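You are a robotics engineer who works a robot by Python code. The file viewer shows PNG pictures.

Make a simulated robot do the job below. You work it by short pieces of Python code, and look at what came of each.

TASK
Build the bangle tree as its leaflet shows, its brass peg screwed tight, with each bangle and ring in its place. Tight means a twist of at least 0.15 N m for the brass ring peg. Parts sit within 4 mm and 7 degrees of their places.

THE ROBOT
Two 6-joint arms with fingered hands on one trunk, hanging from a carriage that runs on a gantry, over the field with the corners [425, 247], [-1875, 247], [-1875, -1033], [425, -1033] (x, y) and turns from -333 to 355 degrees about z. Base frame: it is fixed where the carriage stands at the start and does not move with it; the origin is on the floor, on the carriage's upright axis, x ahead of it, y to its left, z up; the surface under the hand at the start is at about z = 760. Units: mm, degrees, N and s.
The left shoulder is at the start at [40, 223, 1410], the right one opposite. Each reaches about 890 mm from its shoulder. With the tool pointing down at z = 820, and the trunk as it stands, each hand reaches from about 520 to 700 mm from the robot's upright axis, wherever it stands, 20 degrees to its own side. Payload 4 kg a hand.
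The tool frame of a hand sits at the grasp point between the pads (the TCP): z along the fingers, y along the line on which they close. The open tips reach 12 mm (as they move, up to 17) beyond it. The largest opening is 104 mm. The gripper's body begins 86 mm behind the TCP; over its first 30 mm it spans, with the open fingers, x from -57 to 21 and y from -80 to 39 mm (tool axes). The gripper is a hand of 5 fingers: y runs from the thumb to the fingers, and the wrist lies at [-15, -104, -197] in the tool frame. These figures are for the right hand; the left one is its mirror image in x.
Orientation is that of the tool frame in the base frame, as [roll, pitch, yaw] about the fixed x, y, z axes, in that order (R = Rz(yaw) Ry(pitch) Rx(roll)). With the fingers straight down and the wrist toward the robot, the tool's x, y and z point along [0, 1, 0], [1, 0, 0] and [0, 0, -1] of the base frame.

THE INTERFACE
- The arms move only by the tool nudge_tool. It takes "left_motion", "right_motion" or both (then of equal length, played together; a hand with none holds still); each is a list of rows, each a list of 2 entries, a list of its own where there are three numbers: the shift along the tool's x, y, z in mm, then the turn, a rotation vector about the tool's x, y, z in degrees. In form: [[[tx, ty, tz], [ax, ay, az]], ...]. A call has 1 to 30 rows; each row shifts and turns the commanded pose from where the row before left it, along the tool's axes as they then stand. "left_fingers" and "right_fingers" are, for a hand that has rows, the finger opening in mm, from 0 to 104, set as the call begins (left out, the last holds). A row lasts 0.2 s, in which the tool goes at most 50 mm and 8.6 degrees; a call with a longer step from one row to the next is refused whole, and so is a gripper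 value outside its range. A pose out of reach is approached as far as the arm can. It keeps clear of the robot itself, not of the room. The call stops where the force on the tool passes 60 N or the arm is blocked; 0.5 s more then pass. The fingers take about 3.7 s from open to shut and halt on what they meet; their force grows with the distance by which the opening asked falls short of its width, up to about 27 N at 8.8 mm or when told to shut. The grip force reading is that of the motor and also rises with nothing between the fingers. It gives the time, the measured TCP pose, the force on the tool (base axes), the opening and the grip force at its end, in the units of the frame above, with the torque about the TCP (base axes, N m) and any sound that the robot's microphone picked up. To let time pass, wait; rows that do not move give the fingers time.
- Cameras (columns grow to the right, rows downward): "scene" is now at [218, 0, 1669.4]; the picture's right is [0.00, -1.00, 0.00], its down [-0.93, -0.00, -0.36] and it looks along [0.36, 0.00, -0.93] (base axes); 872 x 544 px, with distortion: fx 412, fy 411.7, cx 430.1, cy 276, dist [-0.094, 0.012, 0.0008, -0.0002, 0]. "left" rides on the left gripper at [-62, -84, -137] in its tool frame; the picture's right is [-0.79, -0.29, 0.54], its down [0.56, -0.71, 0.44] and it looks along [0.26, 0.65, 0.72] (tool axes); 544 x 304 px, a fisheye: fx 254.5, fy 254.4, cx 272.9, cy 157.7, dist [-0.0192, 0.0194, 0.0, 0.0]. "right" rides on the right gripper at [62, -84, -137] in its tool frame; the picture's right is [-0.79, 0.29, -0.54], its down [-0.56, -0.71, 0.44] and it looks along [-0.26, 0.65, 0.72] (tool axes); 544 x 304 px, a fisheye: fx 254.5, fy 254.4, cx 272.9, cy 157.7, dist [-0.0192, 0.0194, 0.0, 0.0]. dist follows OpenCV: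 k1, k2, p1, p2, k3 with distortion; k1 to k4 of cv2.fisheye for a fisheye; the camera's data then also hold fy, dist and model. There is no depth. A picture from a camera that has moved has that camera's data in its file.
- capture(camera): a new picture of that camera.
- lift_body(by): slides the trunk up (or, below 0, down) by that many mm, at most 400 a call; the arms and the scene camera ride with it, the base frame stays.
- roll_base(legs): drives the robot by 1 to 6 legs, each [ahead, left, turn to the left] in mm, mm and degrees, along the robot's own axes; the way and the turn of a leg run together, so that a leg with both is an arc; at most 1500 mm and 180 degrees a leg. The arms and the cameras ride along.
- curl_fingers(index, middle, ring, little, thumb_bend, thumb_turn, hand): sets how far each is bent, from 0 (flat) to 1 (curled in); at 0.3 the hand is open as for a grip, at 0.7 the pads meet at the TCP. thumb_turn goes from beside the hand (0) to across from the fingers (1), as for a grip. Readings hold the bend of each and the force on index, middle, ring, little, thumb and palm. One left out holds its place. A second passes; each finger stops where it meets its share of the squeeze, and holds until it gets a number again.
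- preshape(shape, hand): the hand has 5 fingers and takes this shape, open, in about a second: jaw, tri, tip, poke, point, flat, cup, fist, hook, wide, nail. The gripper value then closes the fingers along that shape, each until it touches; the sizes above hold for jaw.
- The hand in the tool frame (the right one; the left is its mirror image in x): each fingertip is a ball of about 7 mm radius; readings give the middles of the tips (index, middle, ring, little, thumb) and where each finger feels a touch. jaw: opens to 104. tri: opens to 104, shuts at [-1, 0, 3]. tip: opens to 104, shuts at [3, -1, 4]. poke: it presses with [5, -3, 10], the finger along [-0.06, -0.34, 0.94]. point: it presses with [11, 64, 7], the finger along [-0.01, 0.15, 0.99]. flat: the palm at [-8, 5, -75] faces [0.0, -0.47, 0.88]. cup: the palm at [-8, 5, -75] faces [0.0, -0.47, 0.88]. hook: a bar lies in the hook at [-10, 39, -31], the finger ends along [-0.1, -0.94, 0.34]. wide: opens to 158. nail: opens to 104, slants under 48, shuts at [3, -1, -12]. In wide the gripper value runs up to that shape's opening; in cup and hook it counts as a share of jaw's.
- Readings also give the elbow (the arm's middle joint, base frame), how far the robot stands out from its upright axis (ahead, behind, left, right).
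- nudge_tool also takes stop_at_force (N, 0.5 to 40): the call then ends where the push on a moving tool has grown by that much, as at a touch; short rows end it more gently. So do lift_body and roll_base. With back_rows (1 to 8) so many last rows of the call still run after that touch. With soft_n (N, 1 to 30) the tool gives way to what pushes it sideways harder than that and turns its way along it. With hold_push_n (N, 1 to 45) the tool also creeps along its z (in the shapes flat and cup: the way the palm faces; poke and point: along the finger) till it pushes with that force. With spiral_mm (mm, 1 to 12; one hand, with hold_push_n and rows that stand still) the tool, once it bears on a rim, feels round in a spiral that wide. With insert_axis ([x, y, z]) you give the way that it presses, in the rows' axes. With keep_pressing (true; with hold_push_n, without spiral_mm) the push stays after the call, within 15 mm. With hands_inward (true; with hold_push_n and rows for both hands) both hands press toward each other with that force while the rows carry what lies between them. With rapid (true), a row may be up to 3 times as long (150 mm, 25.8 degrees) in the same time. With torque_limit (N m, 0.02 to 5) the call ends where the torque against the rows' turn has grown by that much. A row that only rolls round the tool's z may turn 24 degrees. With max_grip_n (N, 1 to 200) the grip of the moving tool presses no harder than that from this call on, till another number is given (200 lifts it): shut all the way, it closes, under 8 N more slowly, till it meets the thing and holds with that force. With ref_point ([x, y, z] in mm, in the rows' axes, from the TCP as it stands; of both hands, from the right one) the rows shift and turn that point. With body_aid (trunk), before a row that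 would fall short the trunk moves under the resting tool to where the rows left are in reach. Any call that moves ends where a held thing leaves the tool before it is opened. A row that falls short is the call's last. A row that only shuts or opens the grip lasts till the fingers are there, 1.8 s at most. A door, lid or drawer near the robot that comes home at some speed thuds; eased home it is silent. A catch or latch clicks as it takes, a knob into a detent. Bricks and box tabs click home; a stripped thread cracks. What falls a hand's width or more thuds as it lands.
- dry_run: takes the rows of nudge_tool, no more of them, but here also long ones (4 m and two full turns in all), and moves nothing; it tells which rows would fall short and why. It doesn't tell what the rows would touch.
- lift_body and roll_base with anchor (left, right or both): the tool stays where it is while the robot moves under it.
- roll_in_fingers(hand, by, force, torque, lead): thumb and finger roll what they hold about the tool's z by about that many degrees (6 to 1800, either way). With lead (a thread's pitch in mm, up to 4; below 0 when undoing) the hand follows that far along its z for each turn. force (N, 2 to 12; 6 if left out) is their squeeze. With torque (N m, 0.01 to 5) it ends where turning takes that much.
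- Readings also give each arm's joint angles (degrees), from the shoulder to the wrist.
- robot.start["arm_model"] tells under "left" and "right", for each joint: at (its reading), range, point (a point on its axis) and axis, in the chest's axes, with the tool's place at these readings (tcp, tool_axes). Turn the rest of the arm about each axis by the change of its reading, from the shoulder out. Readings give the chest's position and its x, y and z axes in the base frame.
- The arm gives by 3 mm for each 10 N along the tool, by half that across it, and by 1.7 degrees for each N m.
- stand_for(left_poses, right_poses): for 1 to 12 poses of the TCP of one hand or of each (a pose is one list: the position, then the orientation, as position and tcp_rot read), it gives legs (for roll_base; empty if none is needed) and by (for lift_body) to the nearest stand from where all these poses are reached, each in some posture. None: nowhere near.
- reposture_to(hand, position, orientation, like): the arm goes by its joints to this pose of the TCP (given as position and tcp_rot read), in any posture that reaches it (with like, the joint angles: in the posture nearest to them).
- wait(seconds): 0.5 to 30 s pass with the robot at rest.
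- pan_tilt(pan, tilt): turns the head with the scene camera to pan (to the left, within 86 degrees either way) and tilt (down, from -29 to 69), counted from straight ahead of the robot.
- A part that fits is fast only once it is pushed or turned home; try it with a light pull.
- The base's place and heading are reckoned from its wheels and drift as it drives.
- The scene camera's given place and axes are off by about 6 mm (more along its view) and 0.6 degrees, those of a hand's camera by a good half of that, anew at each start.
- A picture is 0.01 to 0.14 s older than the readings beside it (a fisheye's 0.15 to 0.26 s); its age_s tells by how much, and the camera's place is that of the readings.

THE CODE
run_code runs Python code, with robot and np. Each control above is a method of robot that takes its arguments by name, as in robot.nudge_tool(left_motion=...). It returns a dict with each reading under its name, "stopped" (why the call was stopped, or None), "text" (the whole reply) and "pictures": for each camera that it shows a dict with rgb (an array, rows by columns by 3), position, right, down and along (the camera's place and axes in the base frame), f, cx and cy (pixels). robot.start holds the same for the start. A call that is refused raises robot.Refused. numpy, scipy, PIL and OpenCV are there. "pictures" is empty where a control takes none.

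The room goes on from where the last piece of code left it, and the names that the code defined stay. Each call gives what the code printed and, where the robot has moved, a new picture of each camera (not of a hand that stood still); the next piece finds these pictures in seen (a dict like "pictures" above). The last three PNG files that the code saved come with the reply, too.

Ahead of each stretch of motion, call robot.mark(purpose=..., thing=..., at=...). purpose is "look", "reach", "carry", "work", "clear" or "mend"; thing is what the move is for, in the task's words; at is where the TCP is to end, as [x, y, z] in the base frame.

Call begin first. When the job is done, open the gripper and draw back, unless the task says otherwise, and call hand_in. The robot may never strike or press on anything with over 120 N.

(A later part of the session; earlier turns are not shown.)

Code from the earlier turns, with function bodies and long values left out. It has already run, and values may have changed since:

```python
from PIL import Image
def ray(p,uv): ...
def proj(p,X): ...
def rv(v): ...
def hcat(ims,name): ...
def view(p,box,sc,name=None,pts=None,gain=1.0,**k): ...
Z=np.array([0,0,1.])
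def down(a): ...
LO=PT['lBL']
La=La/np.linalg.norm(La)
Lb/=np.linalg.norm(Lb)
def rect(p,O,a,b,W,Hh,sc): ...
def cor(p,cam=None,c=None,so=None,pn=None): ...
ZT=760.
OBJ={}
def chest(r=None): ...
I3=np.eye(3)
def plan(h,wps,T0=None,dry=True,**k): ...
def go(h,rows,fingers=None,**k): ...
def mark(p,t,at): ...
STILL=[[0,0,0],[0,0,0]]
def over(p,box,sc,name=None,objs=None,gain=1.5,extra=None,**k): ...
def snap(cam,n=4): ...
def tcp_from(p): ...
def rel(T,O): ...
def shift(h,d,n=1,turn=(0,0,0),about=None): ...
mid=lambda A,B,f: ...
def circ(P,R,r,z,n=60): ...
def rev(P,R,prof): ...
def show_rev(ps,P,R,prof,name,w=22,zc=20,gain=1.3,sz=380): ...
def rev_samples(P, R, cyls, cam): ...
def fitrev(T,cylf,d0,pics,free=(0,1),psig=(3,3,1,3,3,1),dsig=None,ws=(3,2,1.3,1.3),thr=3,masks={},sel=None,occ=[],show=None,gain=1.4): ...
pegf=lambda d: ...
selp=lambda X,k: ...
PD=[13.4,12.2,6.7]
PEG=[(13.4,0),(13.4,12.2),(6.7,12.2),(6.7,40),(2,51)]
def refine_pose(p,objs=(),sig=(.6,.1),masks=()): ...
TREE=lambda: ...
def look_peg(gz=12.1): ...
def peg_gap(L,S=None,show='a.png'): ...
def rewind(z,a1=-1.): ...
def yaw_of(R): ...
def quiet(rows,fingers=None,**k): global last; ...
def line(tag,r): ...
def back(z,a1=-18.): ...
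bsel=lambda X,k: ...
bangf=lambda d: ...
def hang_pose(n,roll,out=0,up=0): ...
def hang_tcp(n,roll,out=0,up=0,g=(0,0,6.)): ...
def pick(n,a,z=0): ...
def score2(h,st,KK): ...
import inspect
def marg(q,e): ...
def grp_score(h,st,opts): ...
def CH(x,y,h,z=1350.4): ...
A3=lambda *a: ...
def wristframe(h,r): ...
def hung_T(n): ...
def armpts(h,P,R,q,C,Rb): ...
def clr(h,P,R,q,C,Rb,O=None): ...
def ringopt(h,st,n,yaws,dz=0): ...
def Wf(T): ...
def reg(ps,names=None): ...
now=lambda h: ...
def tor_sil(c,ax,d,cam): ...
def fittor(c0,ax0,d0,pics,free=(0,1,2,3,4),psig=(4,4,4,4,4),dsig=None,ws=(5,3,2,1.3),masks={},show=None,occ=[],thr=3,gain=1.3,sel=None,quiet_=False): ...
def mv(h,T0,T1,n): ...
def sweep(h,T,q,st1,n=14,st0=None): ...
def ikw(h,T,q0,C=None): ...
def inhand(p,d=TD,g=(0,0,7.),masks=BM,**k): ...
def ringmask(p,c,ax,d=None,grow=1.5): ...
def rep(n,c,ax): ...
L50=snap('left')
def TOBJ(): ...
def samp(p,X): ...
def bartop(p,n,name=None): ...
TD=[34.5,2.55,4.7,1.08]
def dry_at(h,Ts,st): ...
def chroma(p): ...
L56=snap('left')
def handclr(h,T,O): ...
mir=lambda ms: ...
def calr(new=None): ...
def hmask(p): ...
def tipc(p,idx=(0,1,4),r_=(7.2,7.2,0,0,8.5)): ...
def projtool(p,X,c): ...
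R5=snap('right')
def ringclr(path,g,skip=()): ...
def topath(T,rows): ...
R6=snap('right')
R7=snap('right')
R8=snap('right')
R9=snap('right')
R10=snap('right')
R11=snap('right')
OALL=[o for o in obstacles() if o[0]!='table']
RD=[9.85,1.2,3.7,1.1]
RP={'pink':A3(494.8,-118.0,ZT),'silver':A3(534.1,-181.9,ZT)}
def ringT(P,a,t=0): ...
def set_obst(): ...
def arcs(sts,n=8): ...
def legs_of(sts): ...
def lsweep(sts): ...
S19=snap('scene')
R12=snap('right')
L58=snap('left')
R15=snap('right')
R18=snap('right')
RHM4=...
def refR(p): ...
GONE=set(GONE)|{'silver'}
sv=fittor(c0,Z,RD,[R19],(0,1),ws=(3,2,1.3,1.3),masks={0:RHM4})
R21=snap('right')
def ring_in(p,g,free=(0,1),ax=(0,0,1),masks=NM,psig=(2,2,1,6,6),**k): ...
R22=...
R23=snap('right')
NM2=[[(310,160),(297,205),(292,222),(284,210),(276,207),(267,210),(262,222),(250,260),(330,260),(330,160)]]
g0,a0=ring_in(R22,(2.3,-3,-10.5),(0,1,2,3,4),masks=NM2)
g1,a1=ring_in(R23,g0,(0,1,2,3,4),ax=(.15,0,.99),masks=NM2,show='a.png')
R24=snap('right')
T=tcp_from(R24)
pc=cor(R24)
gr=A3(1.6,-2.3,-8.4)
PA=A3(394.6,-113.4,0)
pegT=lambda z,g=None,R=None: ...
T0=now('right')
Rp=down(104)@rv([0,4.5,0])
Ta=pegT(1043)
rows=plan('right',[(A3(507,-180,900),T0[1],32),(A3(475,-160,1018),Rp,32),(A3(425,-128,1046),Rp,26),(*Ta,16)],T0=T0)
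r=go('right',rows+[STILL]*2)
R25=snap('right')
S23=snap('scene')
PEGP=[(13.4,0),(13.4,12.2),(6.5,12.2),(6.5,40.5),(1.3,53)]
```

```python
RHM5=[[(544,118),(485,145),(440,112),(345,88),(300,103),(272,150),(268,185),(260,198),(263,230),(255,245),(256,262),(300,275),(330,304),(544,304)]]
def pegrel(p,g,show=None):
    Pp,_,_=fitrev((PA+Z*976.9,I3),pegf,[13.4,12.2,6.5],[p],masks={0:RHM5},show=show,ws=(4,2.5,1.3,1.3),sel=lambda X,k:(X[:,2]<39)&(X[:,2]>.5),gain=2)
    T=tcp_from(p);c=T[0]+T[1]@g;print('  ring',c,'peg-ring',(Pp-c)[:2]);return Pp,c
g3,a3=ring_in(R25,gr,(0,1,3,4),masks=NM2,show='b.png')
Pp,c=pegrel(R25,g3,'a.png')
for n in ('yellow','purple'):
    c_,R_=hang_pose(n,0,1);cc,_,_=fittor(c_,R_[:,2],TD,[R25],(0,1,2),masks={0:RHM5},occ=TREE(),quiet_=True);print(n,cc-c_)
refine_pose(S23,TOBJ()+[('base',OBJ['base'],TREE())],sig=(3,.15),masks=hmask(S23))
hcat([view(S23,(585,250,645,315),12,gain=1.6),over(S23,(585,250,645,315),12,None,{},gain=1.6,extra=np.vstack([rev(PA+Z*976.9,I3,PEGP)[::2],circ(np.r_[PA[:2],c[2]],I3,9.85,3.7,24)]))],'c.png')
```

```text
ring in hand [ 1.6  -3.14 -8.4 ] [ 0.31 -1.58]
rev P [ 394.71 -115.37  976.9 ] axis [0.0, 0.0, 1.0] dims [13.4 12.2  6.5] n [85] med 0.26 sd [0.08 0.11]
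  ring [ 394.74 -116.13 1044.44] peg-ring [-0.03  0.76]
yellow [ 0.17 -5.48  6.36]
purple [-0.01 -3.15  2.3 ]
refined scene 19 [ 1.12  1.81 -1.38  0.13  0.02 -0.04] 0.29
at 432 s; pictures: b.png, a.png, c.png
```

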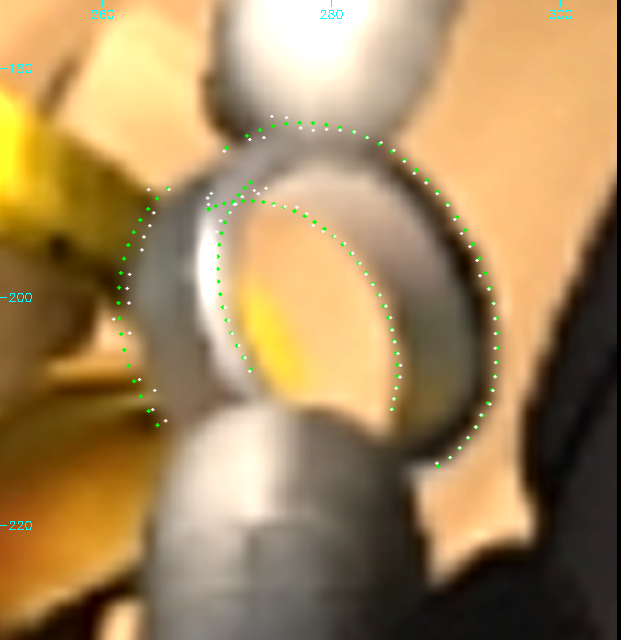

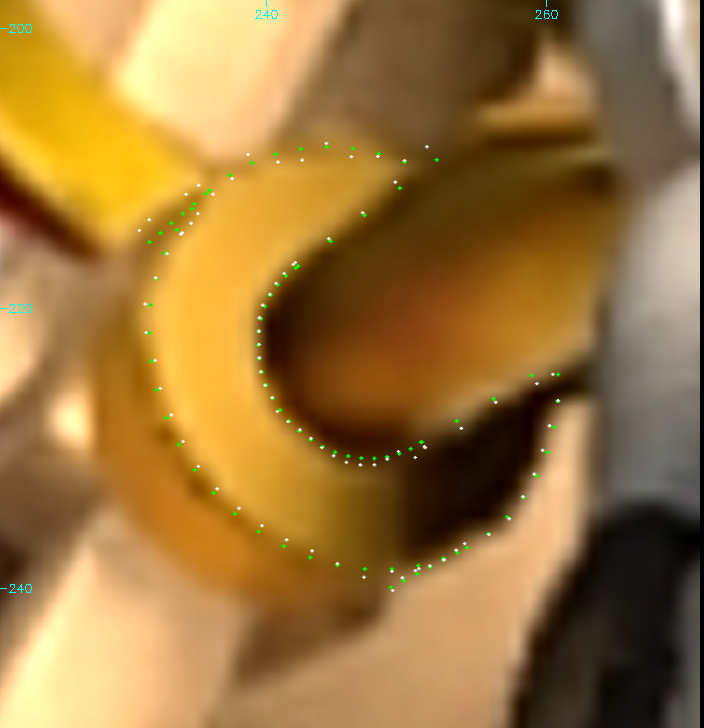

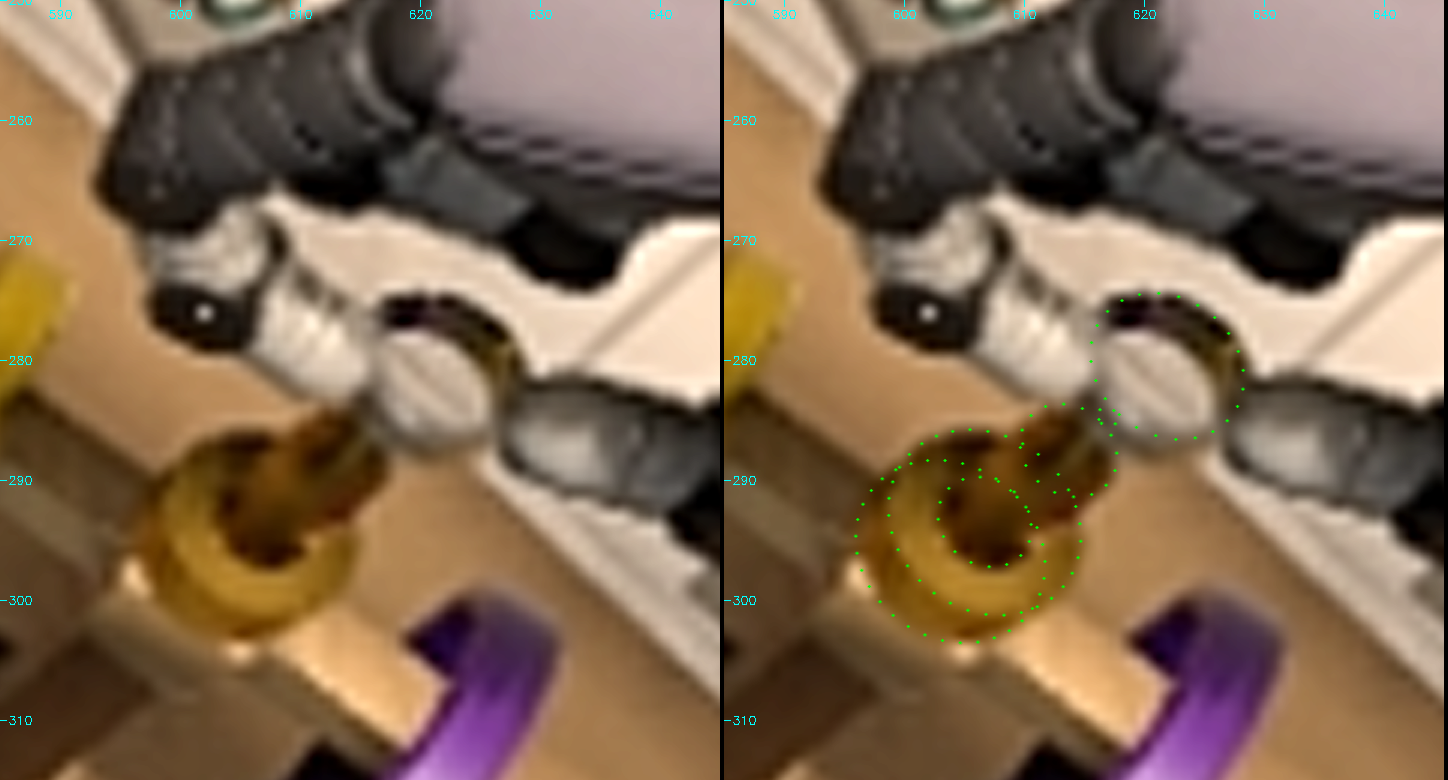

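```python
r=go('right',shift('right',A3(0,.5,-10),2)+shift('right',A3(0,0,-30),7)+shift('right',A3(0,0,-7),3),stop_at_force=1.8);print(r['right_fingertips'])
R26=snap('right');S24=snap('scene')
hcat([view(R26,(230,145,330,255),7,gain=2),view(S24,(580,255,640,320),11.8,gain=1.6)],'a.png')
```

```text
t 434.6 stop: None | P [392.6, -110.1, 989.4] rot [-179.9, -4.6, -165.7] F [-0.5, -0.1, 0.1] M [0.01, 0.01, 0.03] open 15.4 gf 5.2 ff [5.1, 0.0, 0.0, 0.0, 5.3, 0.0] q [8.4, 30.5, 0.0, 118.8, 62.1, -93.9, -29.3] chest [-112.0, -255.1, 1349.8]
   extra {'right_touch': [[2.7, 9.0, -7.9], None, None, None, [-1.8, -13.5, -11.9]], "right joints allow a turn about the tool's z of": [90.0, -30.0]}
[[6.9, 12.7, -11.9], [-10.1, -3.3, -56.3], [-27.4, -6.1, -63.9], [-43.5, -7.7, -69.1], [0.5, -18.4, -12.6]]
at 435 s; pictures: scene, right, a.png
```

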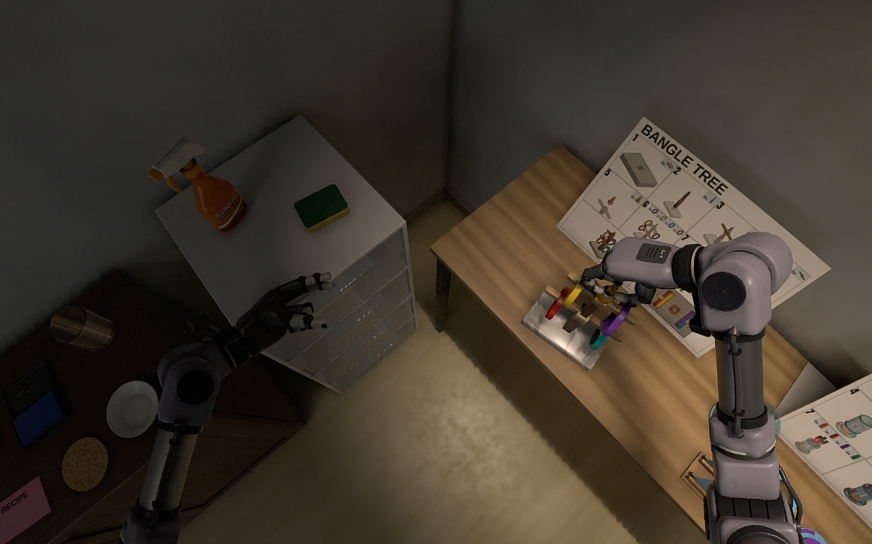

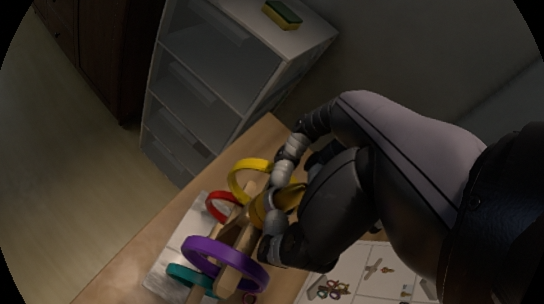

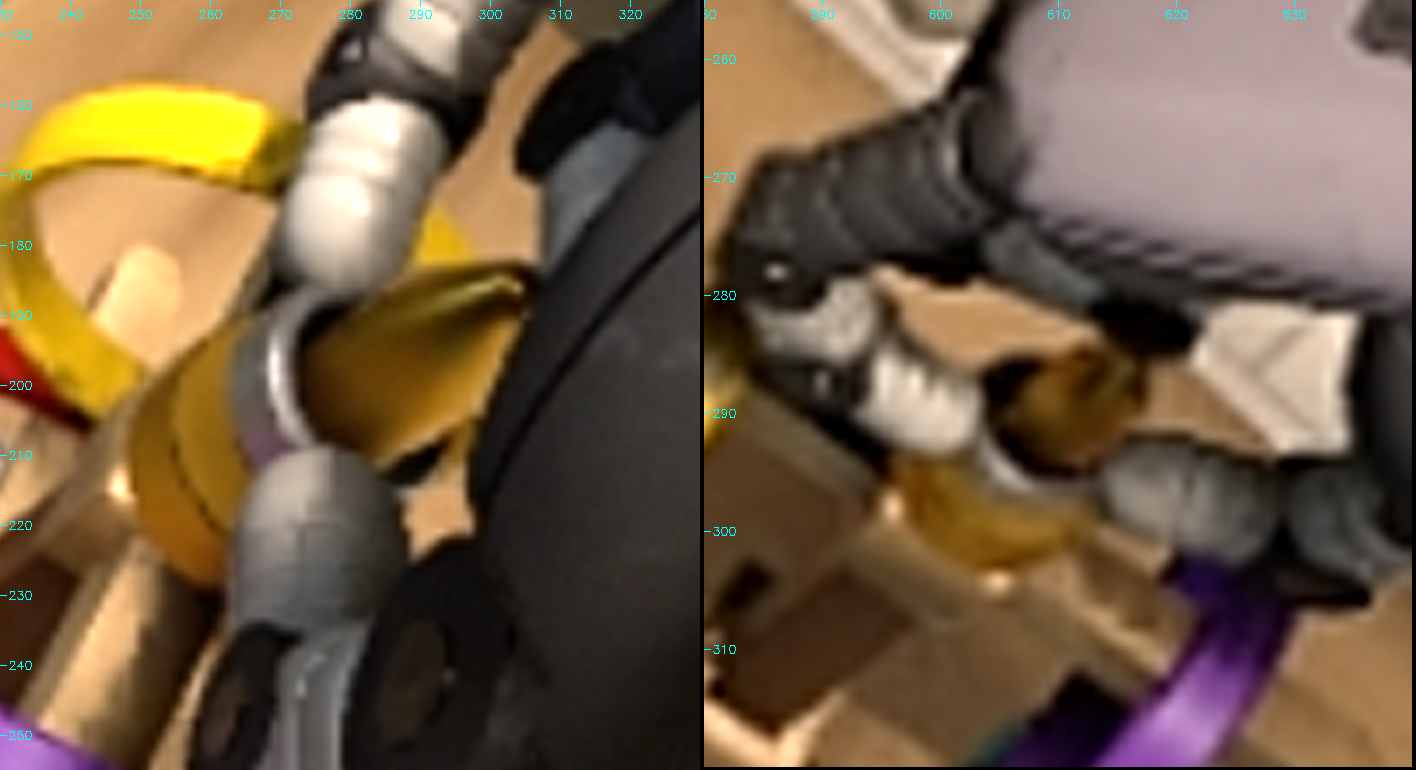

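```python
mark('clear','silver ring',[394,-111,1040])
r=go('right',[STILL]*4,32);print(r['right_fingertips'])
R27=snap('right');S25=snap('scene')
hcat([view(R27,(230,145,330,255),7,gain=2),view(S25,(580,255,640,320),11.8,gain=1.6)],'a.png')
T0=now('right');Rk=down(104)@rv([0,1,0])@rv([-2,0,0]);print('thumb lower by',(Rk@A3(0,40,0))[2])
Pk=RP['pink']-Rk@A3(3.6,-1.5,-9.3);Pk[2]=ZT-5.6
rows=plan('right',[(T0[0]+Z*52+[1,0,0],T0[1],16),(A3(470,-125,1035),mid(T0[1],Rk,.3)),(A3(505,-122,960),Rk),(Pk+Z*90+[4,0,0],Rk),(Pk+Z*30,Rk,24)],T0=T0)
q=ikw('right',(Pk,Rk),[19,21,65,54,-72,-72])[0];print(q,[clr('right',Pk,Rk,q,*chest(),[o]) for o in OALL if o[0] in('leaf','base','long','short','teal','purple','peg')])
```

```text
t 436.4 stop: None | P [392.7, -109.9, 989.7] rot [180.0, -4.6, -165.7] F [0.4, 0.2, 0.6] M [0.0, -0.03, 0.0] open 31.9 gf 0.0 ff [0.0, 0.1, 0.0, 0.0, 0.1, 0.0] q [8.4, 30.5, 0.0, 118.8, 62.1, -93.9, -29.3] chest [-112.0, -255.1, 1349.8]
   extra {'left_mean force': [0.03, -0.03, 0.15], 'right_mean force': [0.03, -0.13, 0.06], "right joints allow a turn about the tool's z of": [90.0, -30.0]}
[[8.2, 21.5, -11.3], [-9.9, -4.5, -46.5], [-25.9, -7.0, -55.1], [-42.0, -10.3, -61.4], [0.5, -24.7, -12.8]]
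thumb lower by 1.395767253604547
rows 15
   0 [ 394. -110.  990.] [  9.  30. 119.  62. -94. -29.] err 0.0 dq 1
   4 [ 400. -111. 1033.] [ 12.  34. 121.  67. -96. -24.] err 0.0 dq 2
   8 [ 495. -123.  976.] [ 17.  36. 100.  68. -88. -43.] err 0.0 dq 6
   12 [ 501. -116.  832.] [ 17.  26.  77.  60. -77. -64.] err 0.0 dq 5
   15 [ 498. -115.  785.] [ 19.  23.  67.  59. -73. -71.] err 0.0 dq 1
  clear {'table': (29, 15, 16), 'leaf': (44, 15, 18), 'base': (38, 15, 14), 'post': (11, 0, 16), 'long': (41, 15, 0), 'short': (22, 0, 16), 'peg': (-7, 1, 20), 'red': (53, 15, 12), 'yellow': (22, 0, 14), 'teal': (46, 15, 10), 'purple': (21, 0, 17)}
  dry: every row is in reach
right fingertips at the last pose, as now bent (base frame): [[484.0, -97.0, 795.0], [509.0, -119.0, 830.0], [525.0, -119.0, 838.0], [541.0, -118.0, 844.0], [502.0, -141.0, 795.0]]
[ 21.41  21.37  57.73  58.71 -69.52 -76.92] [(29, 'leaf', 18), (32, 'base', 12), (29, 'long', 0), (34, 'short', 25), (70, 'peg', 26), (40, 'teal', 0), (31, 'purple', 26)]
at 436 s; pictures: scene, right, a.png
```

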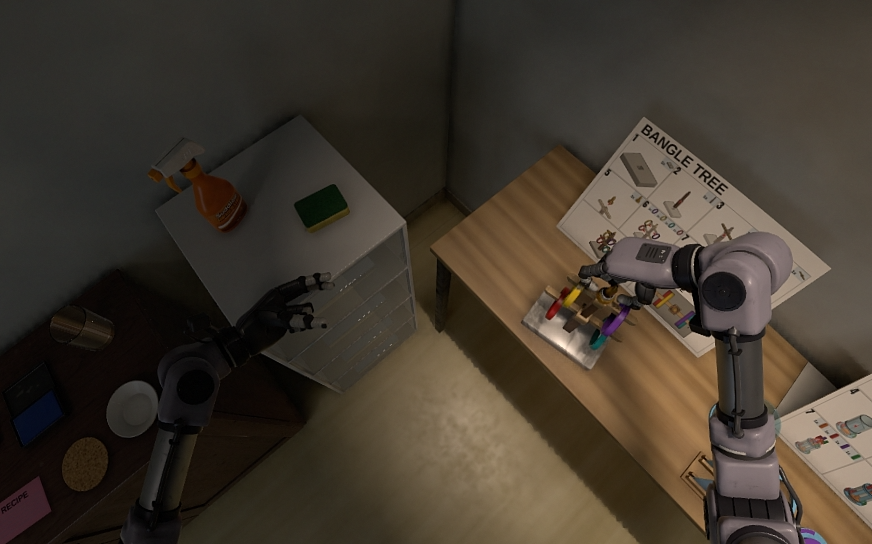

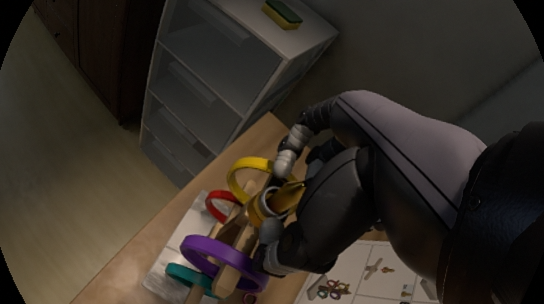

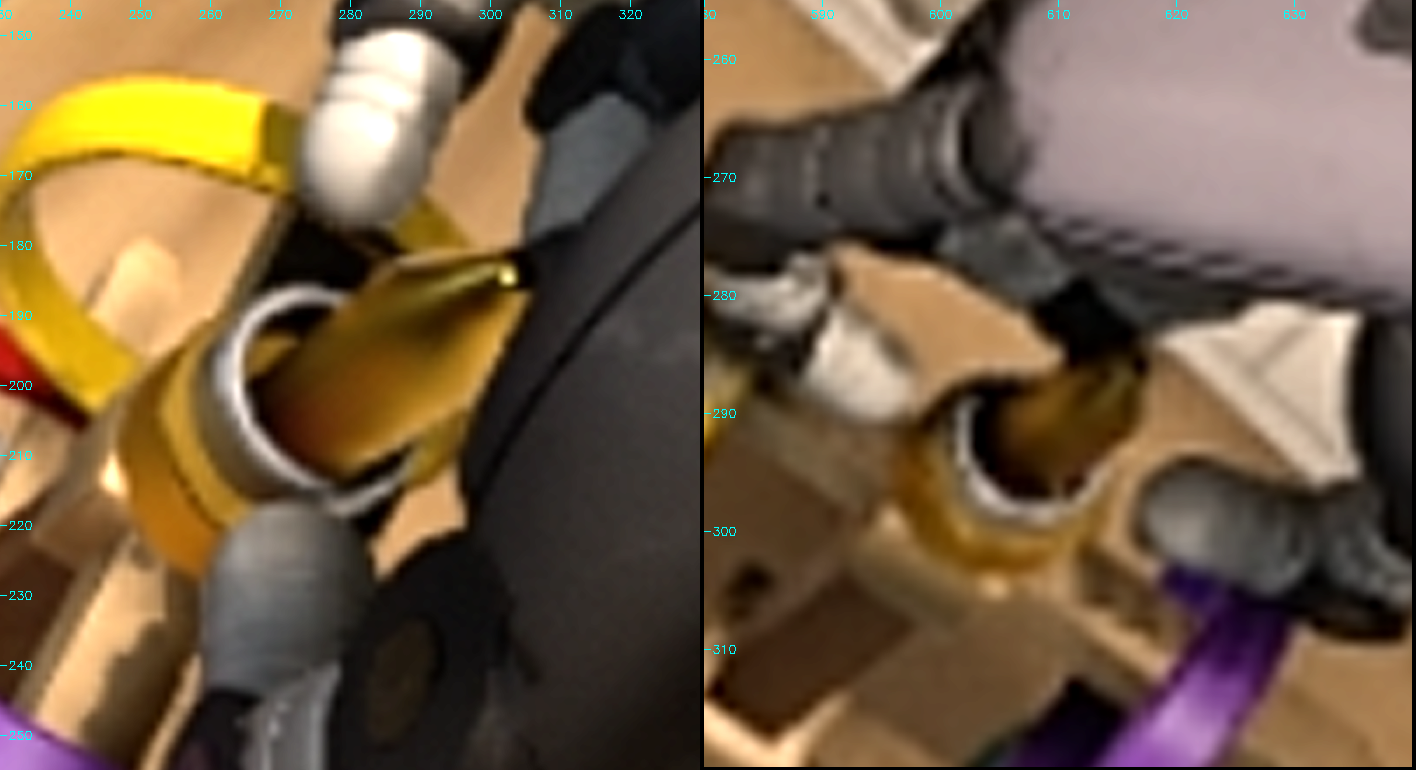

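```python
mark('reach','pink ring',Pk)
r=go('right',rows+[STILL]*2)
R28=snap('right');GONE=set(GONE)|{'pink'}
pk=fittor(RP['pink']+Z*3.7,Z,RD,[R28],(0,1),ws=(3,2,1.3,1.3),masks={0:RHM4},show='a.png',gain=2.2);T0=tcp_from(R28);print(T0[0],rel(T0,(pk[0],I3))[0])
```

```text
t 439.9 stop: None | P [495.3, -115.4, 784.5] rot [178.1, -0.9, -166.0] F [-0.3, -0.5, 0.1] M [0.0, -0.04, -0.01] open 31.9 gf 0.0 ff [0.0, 0.0, 0.0, 0.1, 0.0, 0.0] q [18.6, 22.9, 0.0, 66.7, 58.6, -72.7, -71.2] chest [-112.0, -255.1, 1349.8]
   extra {'left_mean force': [-0.37, -0.12, 0.0], 'right_mean force': [0.09, -0.26, -0.38], "right joints allow a turn about the tool's z of": [190.0, -30.0]}
tor c [ 495.41 -119.88  764.31] axis [0.0, 0.0, 1.0] dims [9.85 1.2  3.7  1.1 ] n [105] med 0.14 sd [0.07 0.06]
[ 497.75 -116.05  784.14] [ 2.89 -3.8  19.76]
at 440 s; pictures: scene, right, a.png
```

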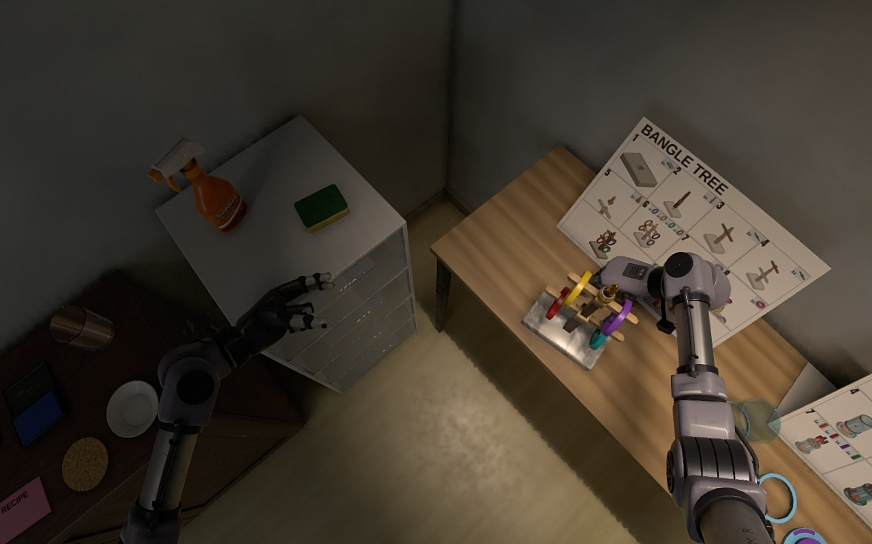

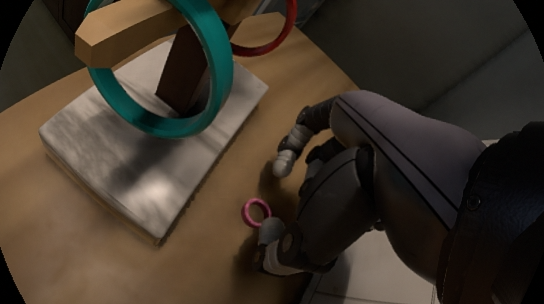

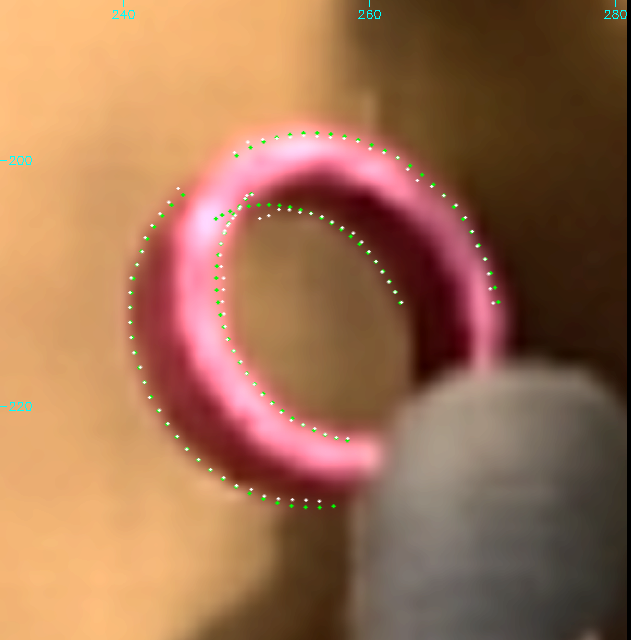

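```python
R_=T0[1];P1=pk[0]-R_@A3(3.7,-1.6,-9.3);P1[2]=ZT-5.2
r=go('right',mv('right',T0,(P1+Z*10,R_),4)+mv('right',(P1+Z*10,R_),(P1,R_),4),stop_at_force=2.5)
r=go('right',[STILL]*3,hold_push_n=3)
R29=snap('right');g,_=ring_in(R29,(3.5,-1.5,-9.8),show='a.png')
```

```text
t 442.4 stop: stopped in row 8 (right hand): the force on the tool changed by as much as was asked; the commanded pose now lies on the row's line, as far along as the tool got | P [497.2, -117.4, 756.6] rot [178.1, -0.8, -166.0] F [-0.3, 0.3, 0.2] M [-0.02, 0.0, 0.01] open 31.9 gf 0.1 ff [0.0, 0.0, 0.1, 0.0, 0.5, 0.0] q [21.2, 21.6, 0.0, 58.0, 58.8, -69.7, -77.0] chest [-112.0, -255.1, 1349.7]
   extra {'right_touch': [None, None, None, None, [0.8, -23.1, -4.8]], "right joints allow a turn about the tool's z of": [180.0, -20.0], 'stopped in row 8 (right hand)': "the force on the tool changed by as much as was asked; the commanded pose now lies on the row's line, as far along as the tool got"}
t 443.3 stop: None | P [497.5, -117.2, 756.1] rot [178.2, -0.8, -166.0] F [-0.2, -0.3, 3.6] M [-0.08, -0.02, 0.01] open 31.4 gf 0.0 ff [0.1, 0.0, 0.0, 0.0, 3.1, 0.0] q [21.3, 21.5, 0.0, 57.8, 58.7, -69.6, -77.0] chest [-111.9, -255.2, 1349.8]
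   extra {'left_mean force': [0.27, -0.01, -0.28], 'right_mean force': [-0.84, -0.64, 2.1], 'right_touch': [None, None, None, None, [2.5, -22.0, -5.9]], "right joints allow a turn about the tool's z of": [180.0, -20.0]}
  ring in hand [ 5.15 -1.72 -9.78] [-0.  0.]
at 443 s; pictures: scene, right, a.png
```

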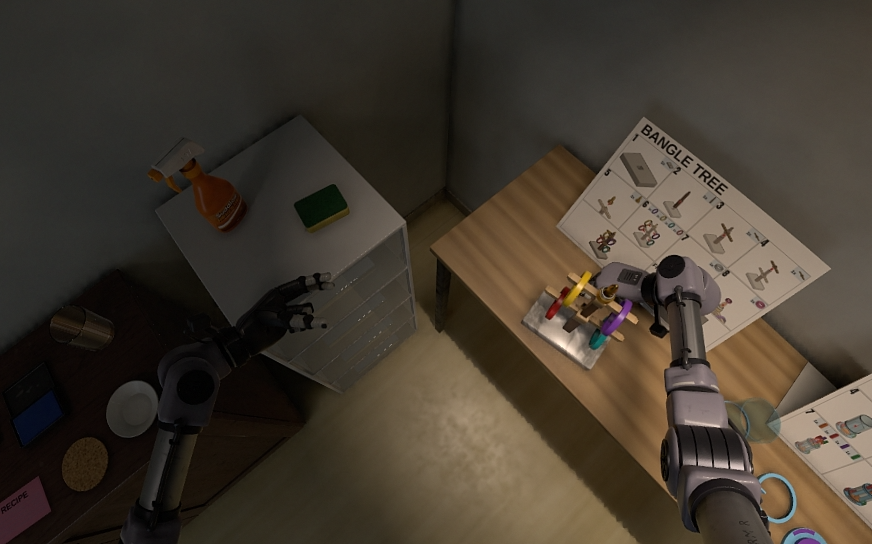

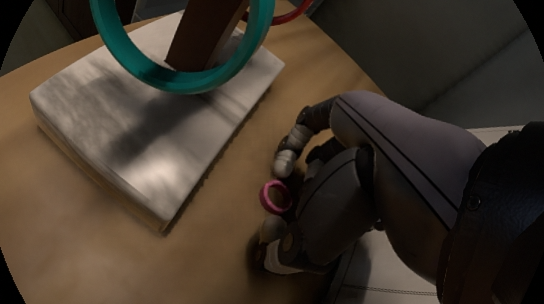

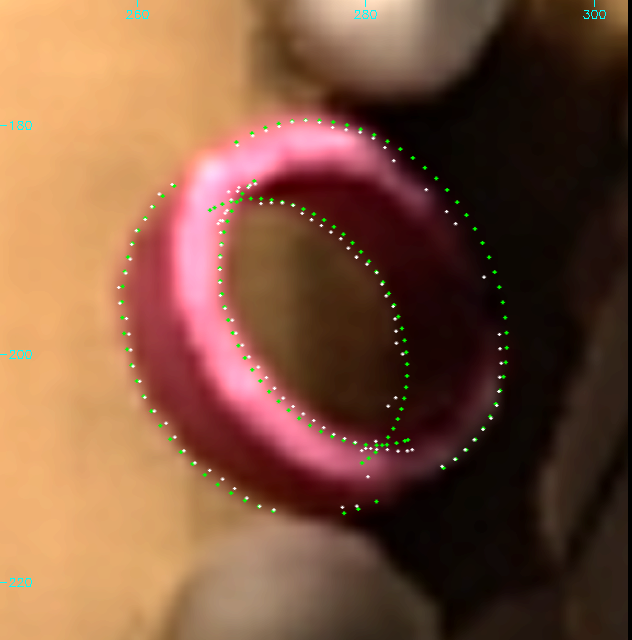

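```python
r=go('right',[STILL]*6,0,max_grip_n=5,hold_push_n=3);print(r['right_fingertips'])
R30=snap('right');g0,a0=ring_in(R30,(4,-1.5,-9),(0,1,3,4),masks=NM2)
if r['right_grasp_force']>2 and r['right_opening']>13:
    mark('carry','pink ring',[394.5,-111,996])
    r=go('right',shift('right',A3(1,0,32),4)+[STILL]*2);print(r['right_fingertips'])
    R31=snap('right');g1,a1=ring_in(R31,g0+[0,0,.5],(0,1,3,4),masks=NM2,show='a.png');hcat([view(p,(240,155,320,245),9,gain=2.4) for p in (R30,R31)],'b.png')
```

```text
t 446.0 stop: None | P [498.9, -118.5, 754.6] rot [178.2, -0.9, -166.0] F [-0.9, -0.4, 3.2] M [-0.04, 0.01, -0.04] open 16.4 gf 5.5 ff [4.7, 0.0, 0.0, 0.1, 8.1, 0.0] q [21.2, 21.6, 0.0, 57.9, 58.8, -69.6, -77.0] chest [-111.9, -255.1, 1349.8]
   extra {'left_mean force': [0.29, -0.07, 0.03], 'right_mean force': [-0.68, -0.92, 3.54], 'right_touch': [[5.0, 8.2, -11.3], None, None, None, [2.9, -14.4, -9.5]], "right joints allow a turn about the tool's z of": [180.0, -20.0]}
[[7.3, 13.1, -12.1], [-10.0, -1.7, -57.5], [-27.3, -5.4, -63.9], [-43.2, -7.6, -70.1], [-0.3, -19.2, -13.0]]
  ring in hand [ 4.12 -3.8  -9.07] [-1.09 -2.03]
t 447.4 stop: None | P [498.1, -117.1, 786.4] rot [178.1, -0.8, -166.0] F [0.1, 0.1, -1.2] M [0.02, 0.0, -0.05] open 16.1 gf 5.2 ff [4.1, 0.1, 0.1, 0.0, 4.0, 0.1] q [18.7, 23.2, 0.0, 66.8, 58.8, -72.9, -71.1] chest [-112.1, -255.1, 1349.8]
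   extra {'left_mean force': [-0.39, 0.49, 0.07], 'right_mean force': [0.29, 0.03, -0.01], 'right_touch': [[5.3, 7.9, -11.1], None, None, None, [2.4, -13.1, -13.2]], "right joints allow a turn about the tool's z of": [200.0, -40.0]}
[[7.3, 13.1, -12.1], [-10.0, -1.7, -57.5], [-27.3, -5.4, -63.9], [-43.2, -7.6, -70.1], [-0.3, -19.2, -13.0]]
  ring in hand [ 4.07 -3.62 -8.57] [ 1.63 -0.32]
at 447 s; pictures: scene, right, a.png, b.png
```

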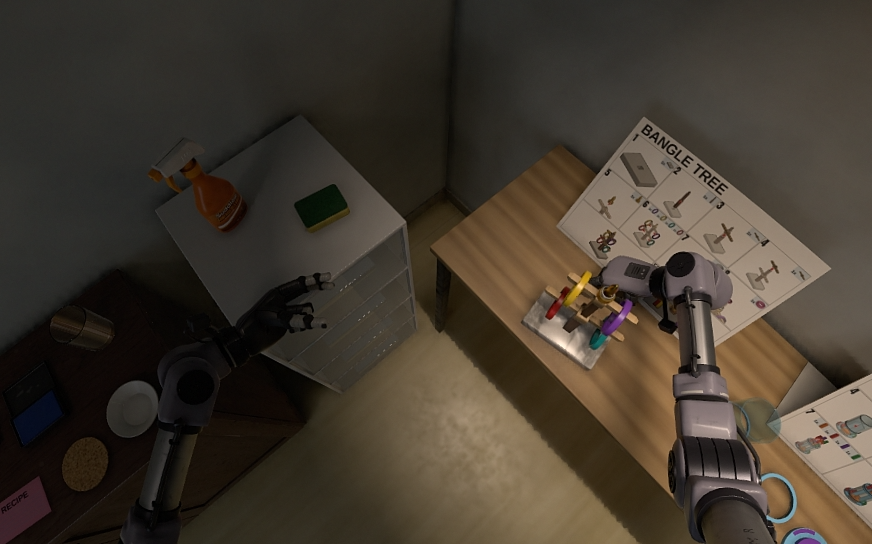

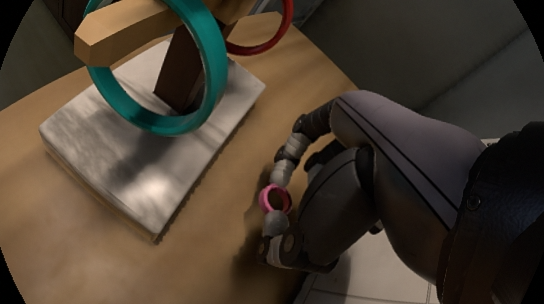

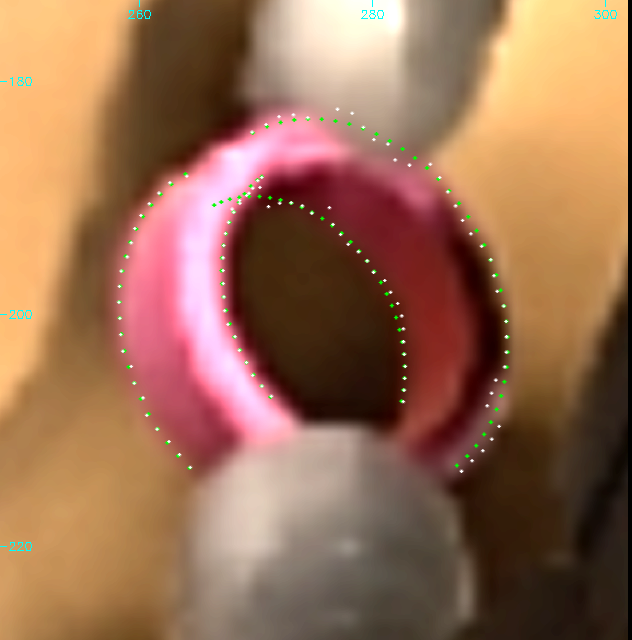

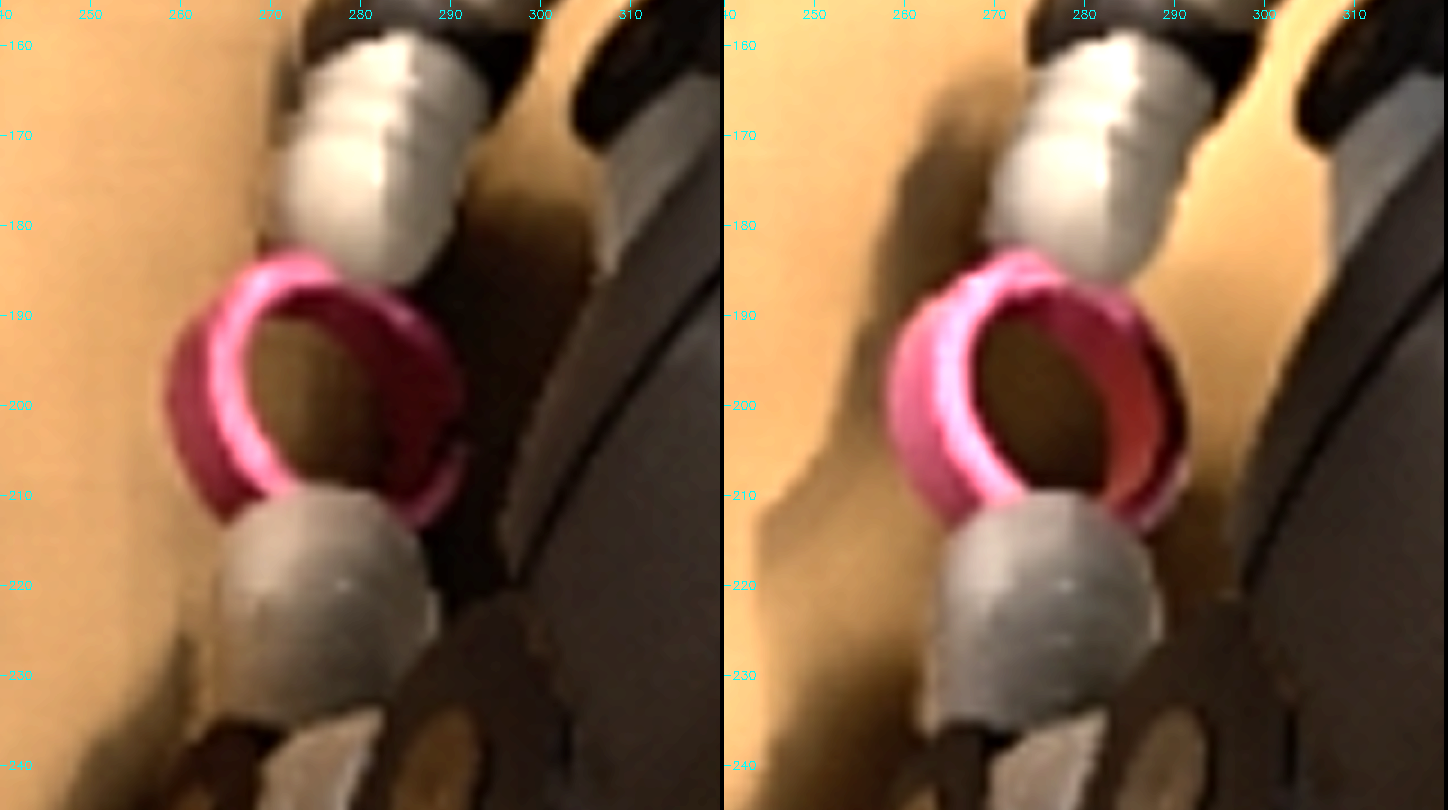

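```python
def crop(p,X,w,sz,gain=1.8):
    pc=cor(p);u=proj(pc,X)[0];k=pc['f']/np.linalg.norm(pc['position']-X)*w
    return view(p,(u[0]-k,u[1]-k,u[0]+k,u[1]+k),sz/2/k,gain=gain,ticks=50)[:sz-2,:sz-2]
Xp=RP['pink']+Z*4
Image.fromarray(np.vstack([np.hstack([crop(p,Xp,18,300) for p in (R8,R9,R12,R28,R29)]),np.hstack([crop(p,RP['silver']+Z*4,18,300) for p in (R7,R9,R15)]+[crop(p,sv[0],18,300) for p in (R18,R21)])])).save('a.png')
ims=[rect(cor(p),LO+205*La+85*Lb,La,Lb,215,100,7) for p in (R9,R5)]
Image.fromarray(np.vstack([np.clip(i*1.4,0,255).astype(np.uint8) for i in ims])).save('b.png')
```

```text
at 447 s; pictures: a.png, b.png
```

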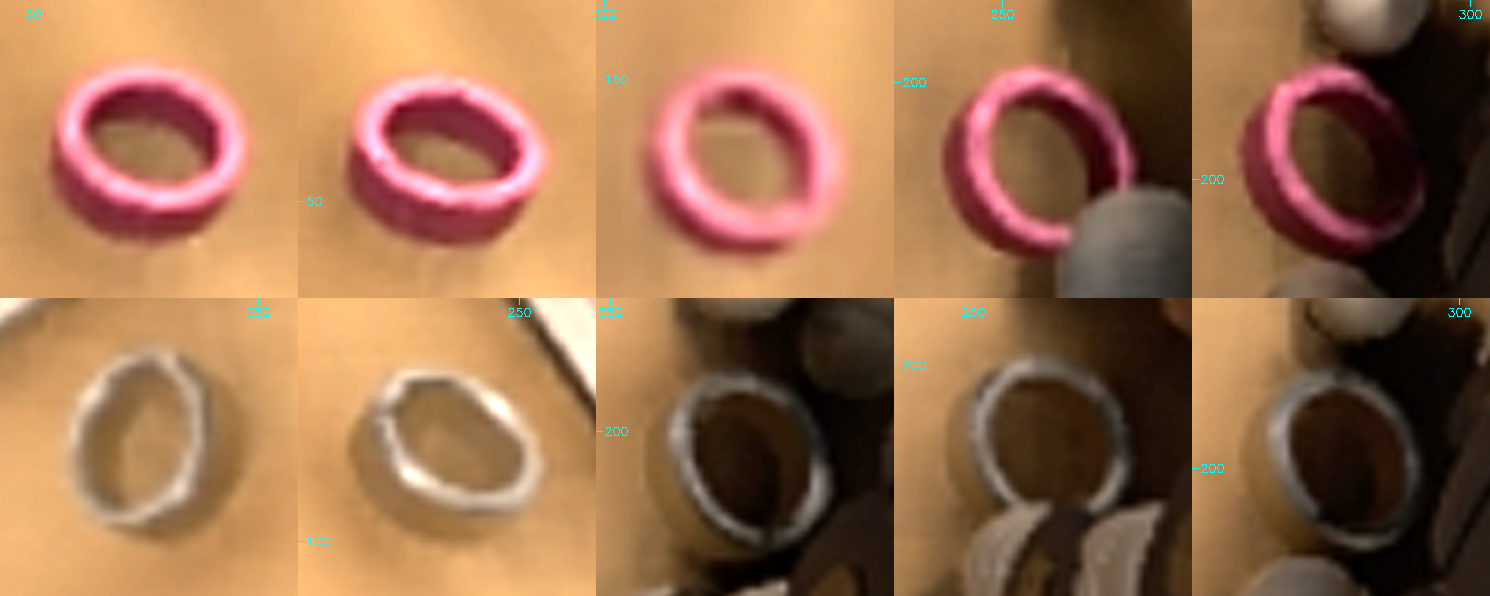

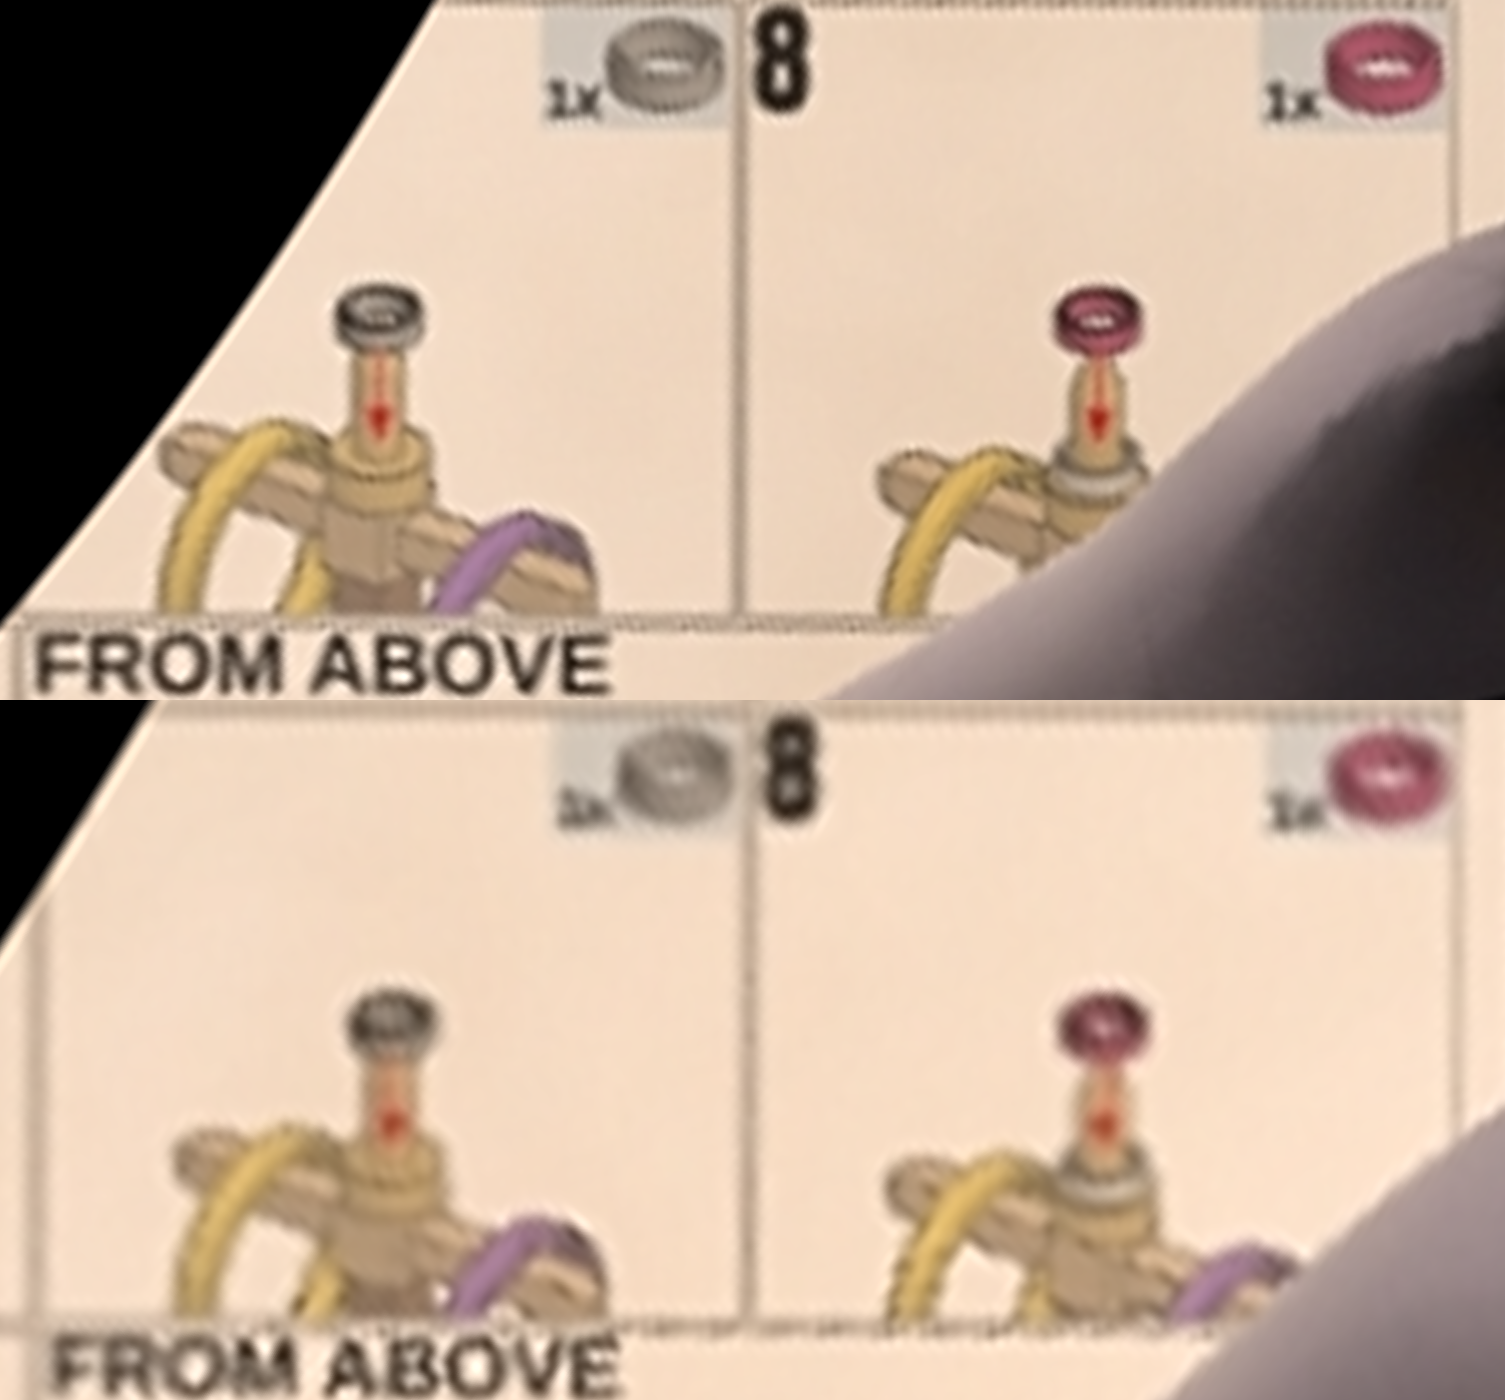

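```python
gr=g1.copy();Rp=down(104)@rv([0,1.5,0]);Ta=pegT(1043);Ta=(Ta[0]+[0,-1.,0],Ta[1]);T0=tcp_from(R31)
rows=plan('right',[(A3(505,-119,900),T0[1],32),(A3(490,-120,1015),Rp,32),(A3(435,-115,1046),Rp,26),(*Ta,16)],T0=T0)
r=go('right',rows+[STILL]*2)
R32=snap('right');S26=snap('scene')
g3,a3=ring_in(R32,gr,(0,1,3,4),masks=NM2)
RHM5=[[(544,118),(485,145),(440,112),(345,88),(300,103),(272,150),(266,182),(256,196),(262,230),(255,245),(256,262),(300,275),(330,304),(544,304)]]
T=tcp_from(R32);c=T[0]+T[1]@g3
Pp,_,_=fitrev((PA+[0,-1.5,976.9],I3),lambda d:pegf(d),[13.4,12.2,6.5],[R32],masks={0:RHM5},ws=(3,2,1.3,1.3),sel=lambda X,k:((X[:,2]<39)&(X[:,2]>22))|((np.hypot(X[:,0],X[:,1])>13)&(X[:,2]>.5)),gain=2,show='a.png');print(c,(Pp-c)[:2])
S26['pn']=S23['pn']
hcat([view(R32,(220,165,310,255),8.5,gain=2),over(S26,(585,250,645,315),12,None,{},gain=1.6,extra=np.vstack([rev(PA+Z*976.9,I3,PEGP[:2])[::2],circ(np.r_[PA[:2],c[2]],I3,9.85,3.7,24)]))],'c.png')
```

```text
rows 15
   0 [ 500. -118.  786.] [ 19.  23.  67.  59. -73. -71.] err 0.0 dq 0
   4 [ 504. -119.  875.] [ 16.  29.  84.  61. -81. -58.] err 0.0 dq 5
   8 [ 492. -120.  992.] [ 18.  36. 102.  67. -91. -40.] err 0.0 dq 4
   12 [ 426. -114. 1042.] [ 14.  37. 119.  67. -95. -26.] err 0.0 dq 3
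   15 [ 397. -110. 1034.] [ 11.  34. 124.  64. -96. -24.] err 0.0 dq 1
  clear {'table': (30, 0, 16), 'leaf': (42, 0, 18), 'base': (40, 0, 14), 'post': (53, 15, 16), 'long': (44, 0, 0), 'short': (47, 0, 25), 'peg': (13, 15, 16), 'red': (56, 0, 12), 'yellow': (50, 6, 12), 'teal': (49, 0, 10), 'purple': (43, 0, 26)}
  dry: every row is in reach
right fingertips at the last pose, as now bent (base frame): [[386.0, -100.0, 1047.0], [408.0, -110.0, 1091.0], [425.0, -109.0, 1098.0], [442.0, -108.0, 1103.0], [401.0, -129.0, 1048.0]]
t 450.8 stop: None | P [395.5, -111.2, 1034.1] rot [179.9, -1.5, -166.1] F [-0.4, -0.9, 0.0] M [-0.02, 0.0, -0.02] open 15.4 gf 4.7 ff [4.3, 0.0, 0.0, 0.1, 4.3, 0.0] q [11.1, 34.1, 0.0, 124.0, 64.1, -95.4, -24.0] chest [-112.0, -255.1, 1349.8]
   extra {'left_mean force': [-0.14, 0.28, -0.53], 'right_mean force': [0.18, -0.21, 0.23], 'right_touch': [[5.7, 8.1, -10.6], None, None, None, [1.7, -12.5, -13.0]], "right joints allow a turn about the tool's z of": [80.0, -30.0]}
  ring in hand [ 4.18 -3.45 -8.56] [ 0.27 -2.53]
rev P [ 394.16 -115.7   976.9 ] axis [0.0, 0.0, 1.0] dims [13.4 12.2  6.5] n [58] med 0.25 sd [0.09 0.12]
[ 394.95 -115.22 1043.24] [-0.8  -0.49]
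at 451 s; pictures: scene, right, a.png, c.png
```

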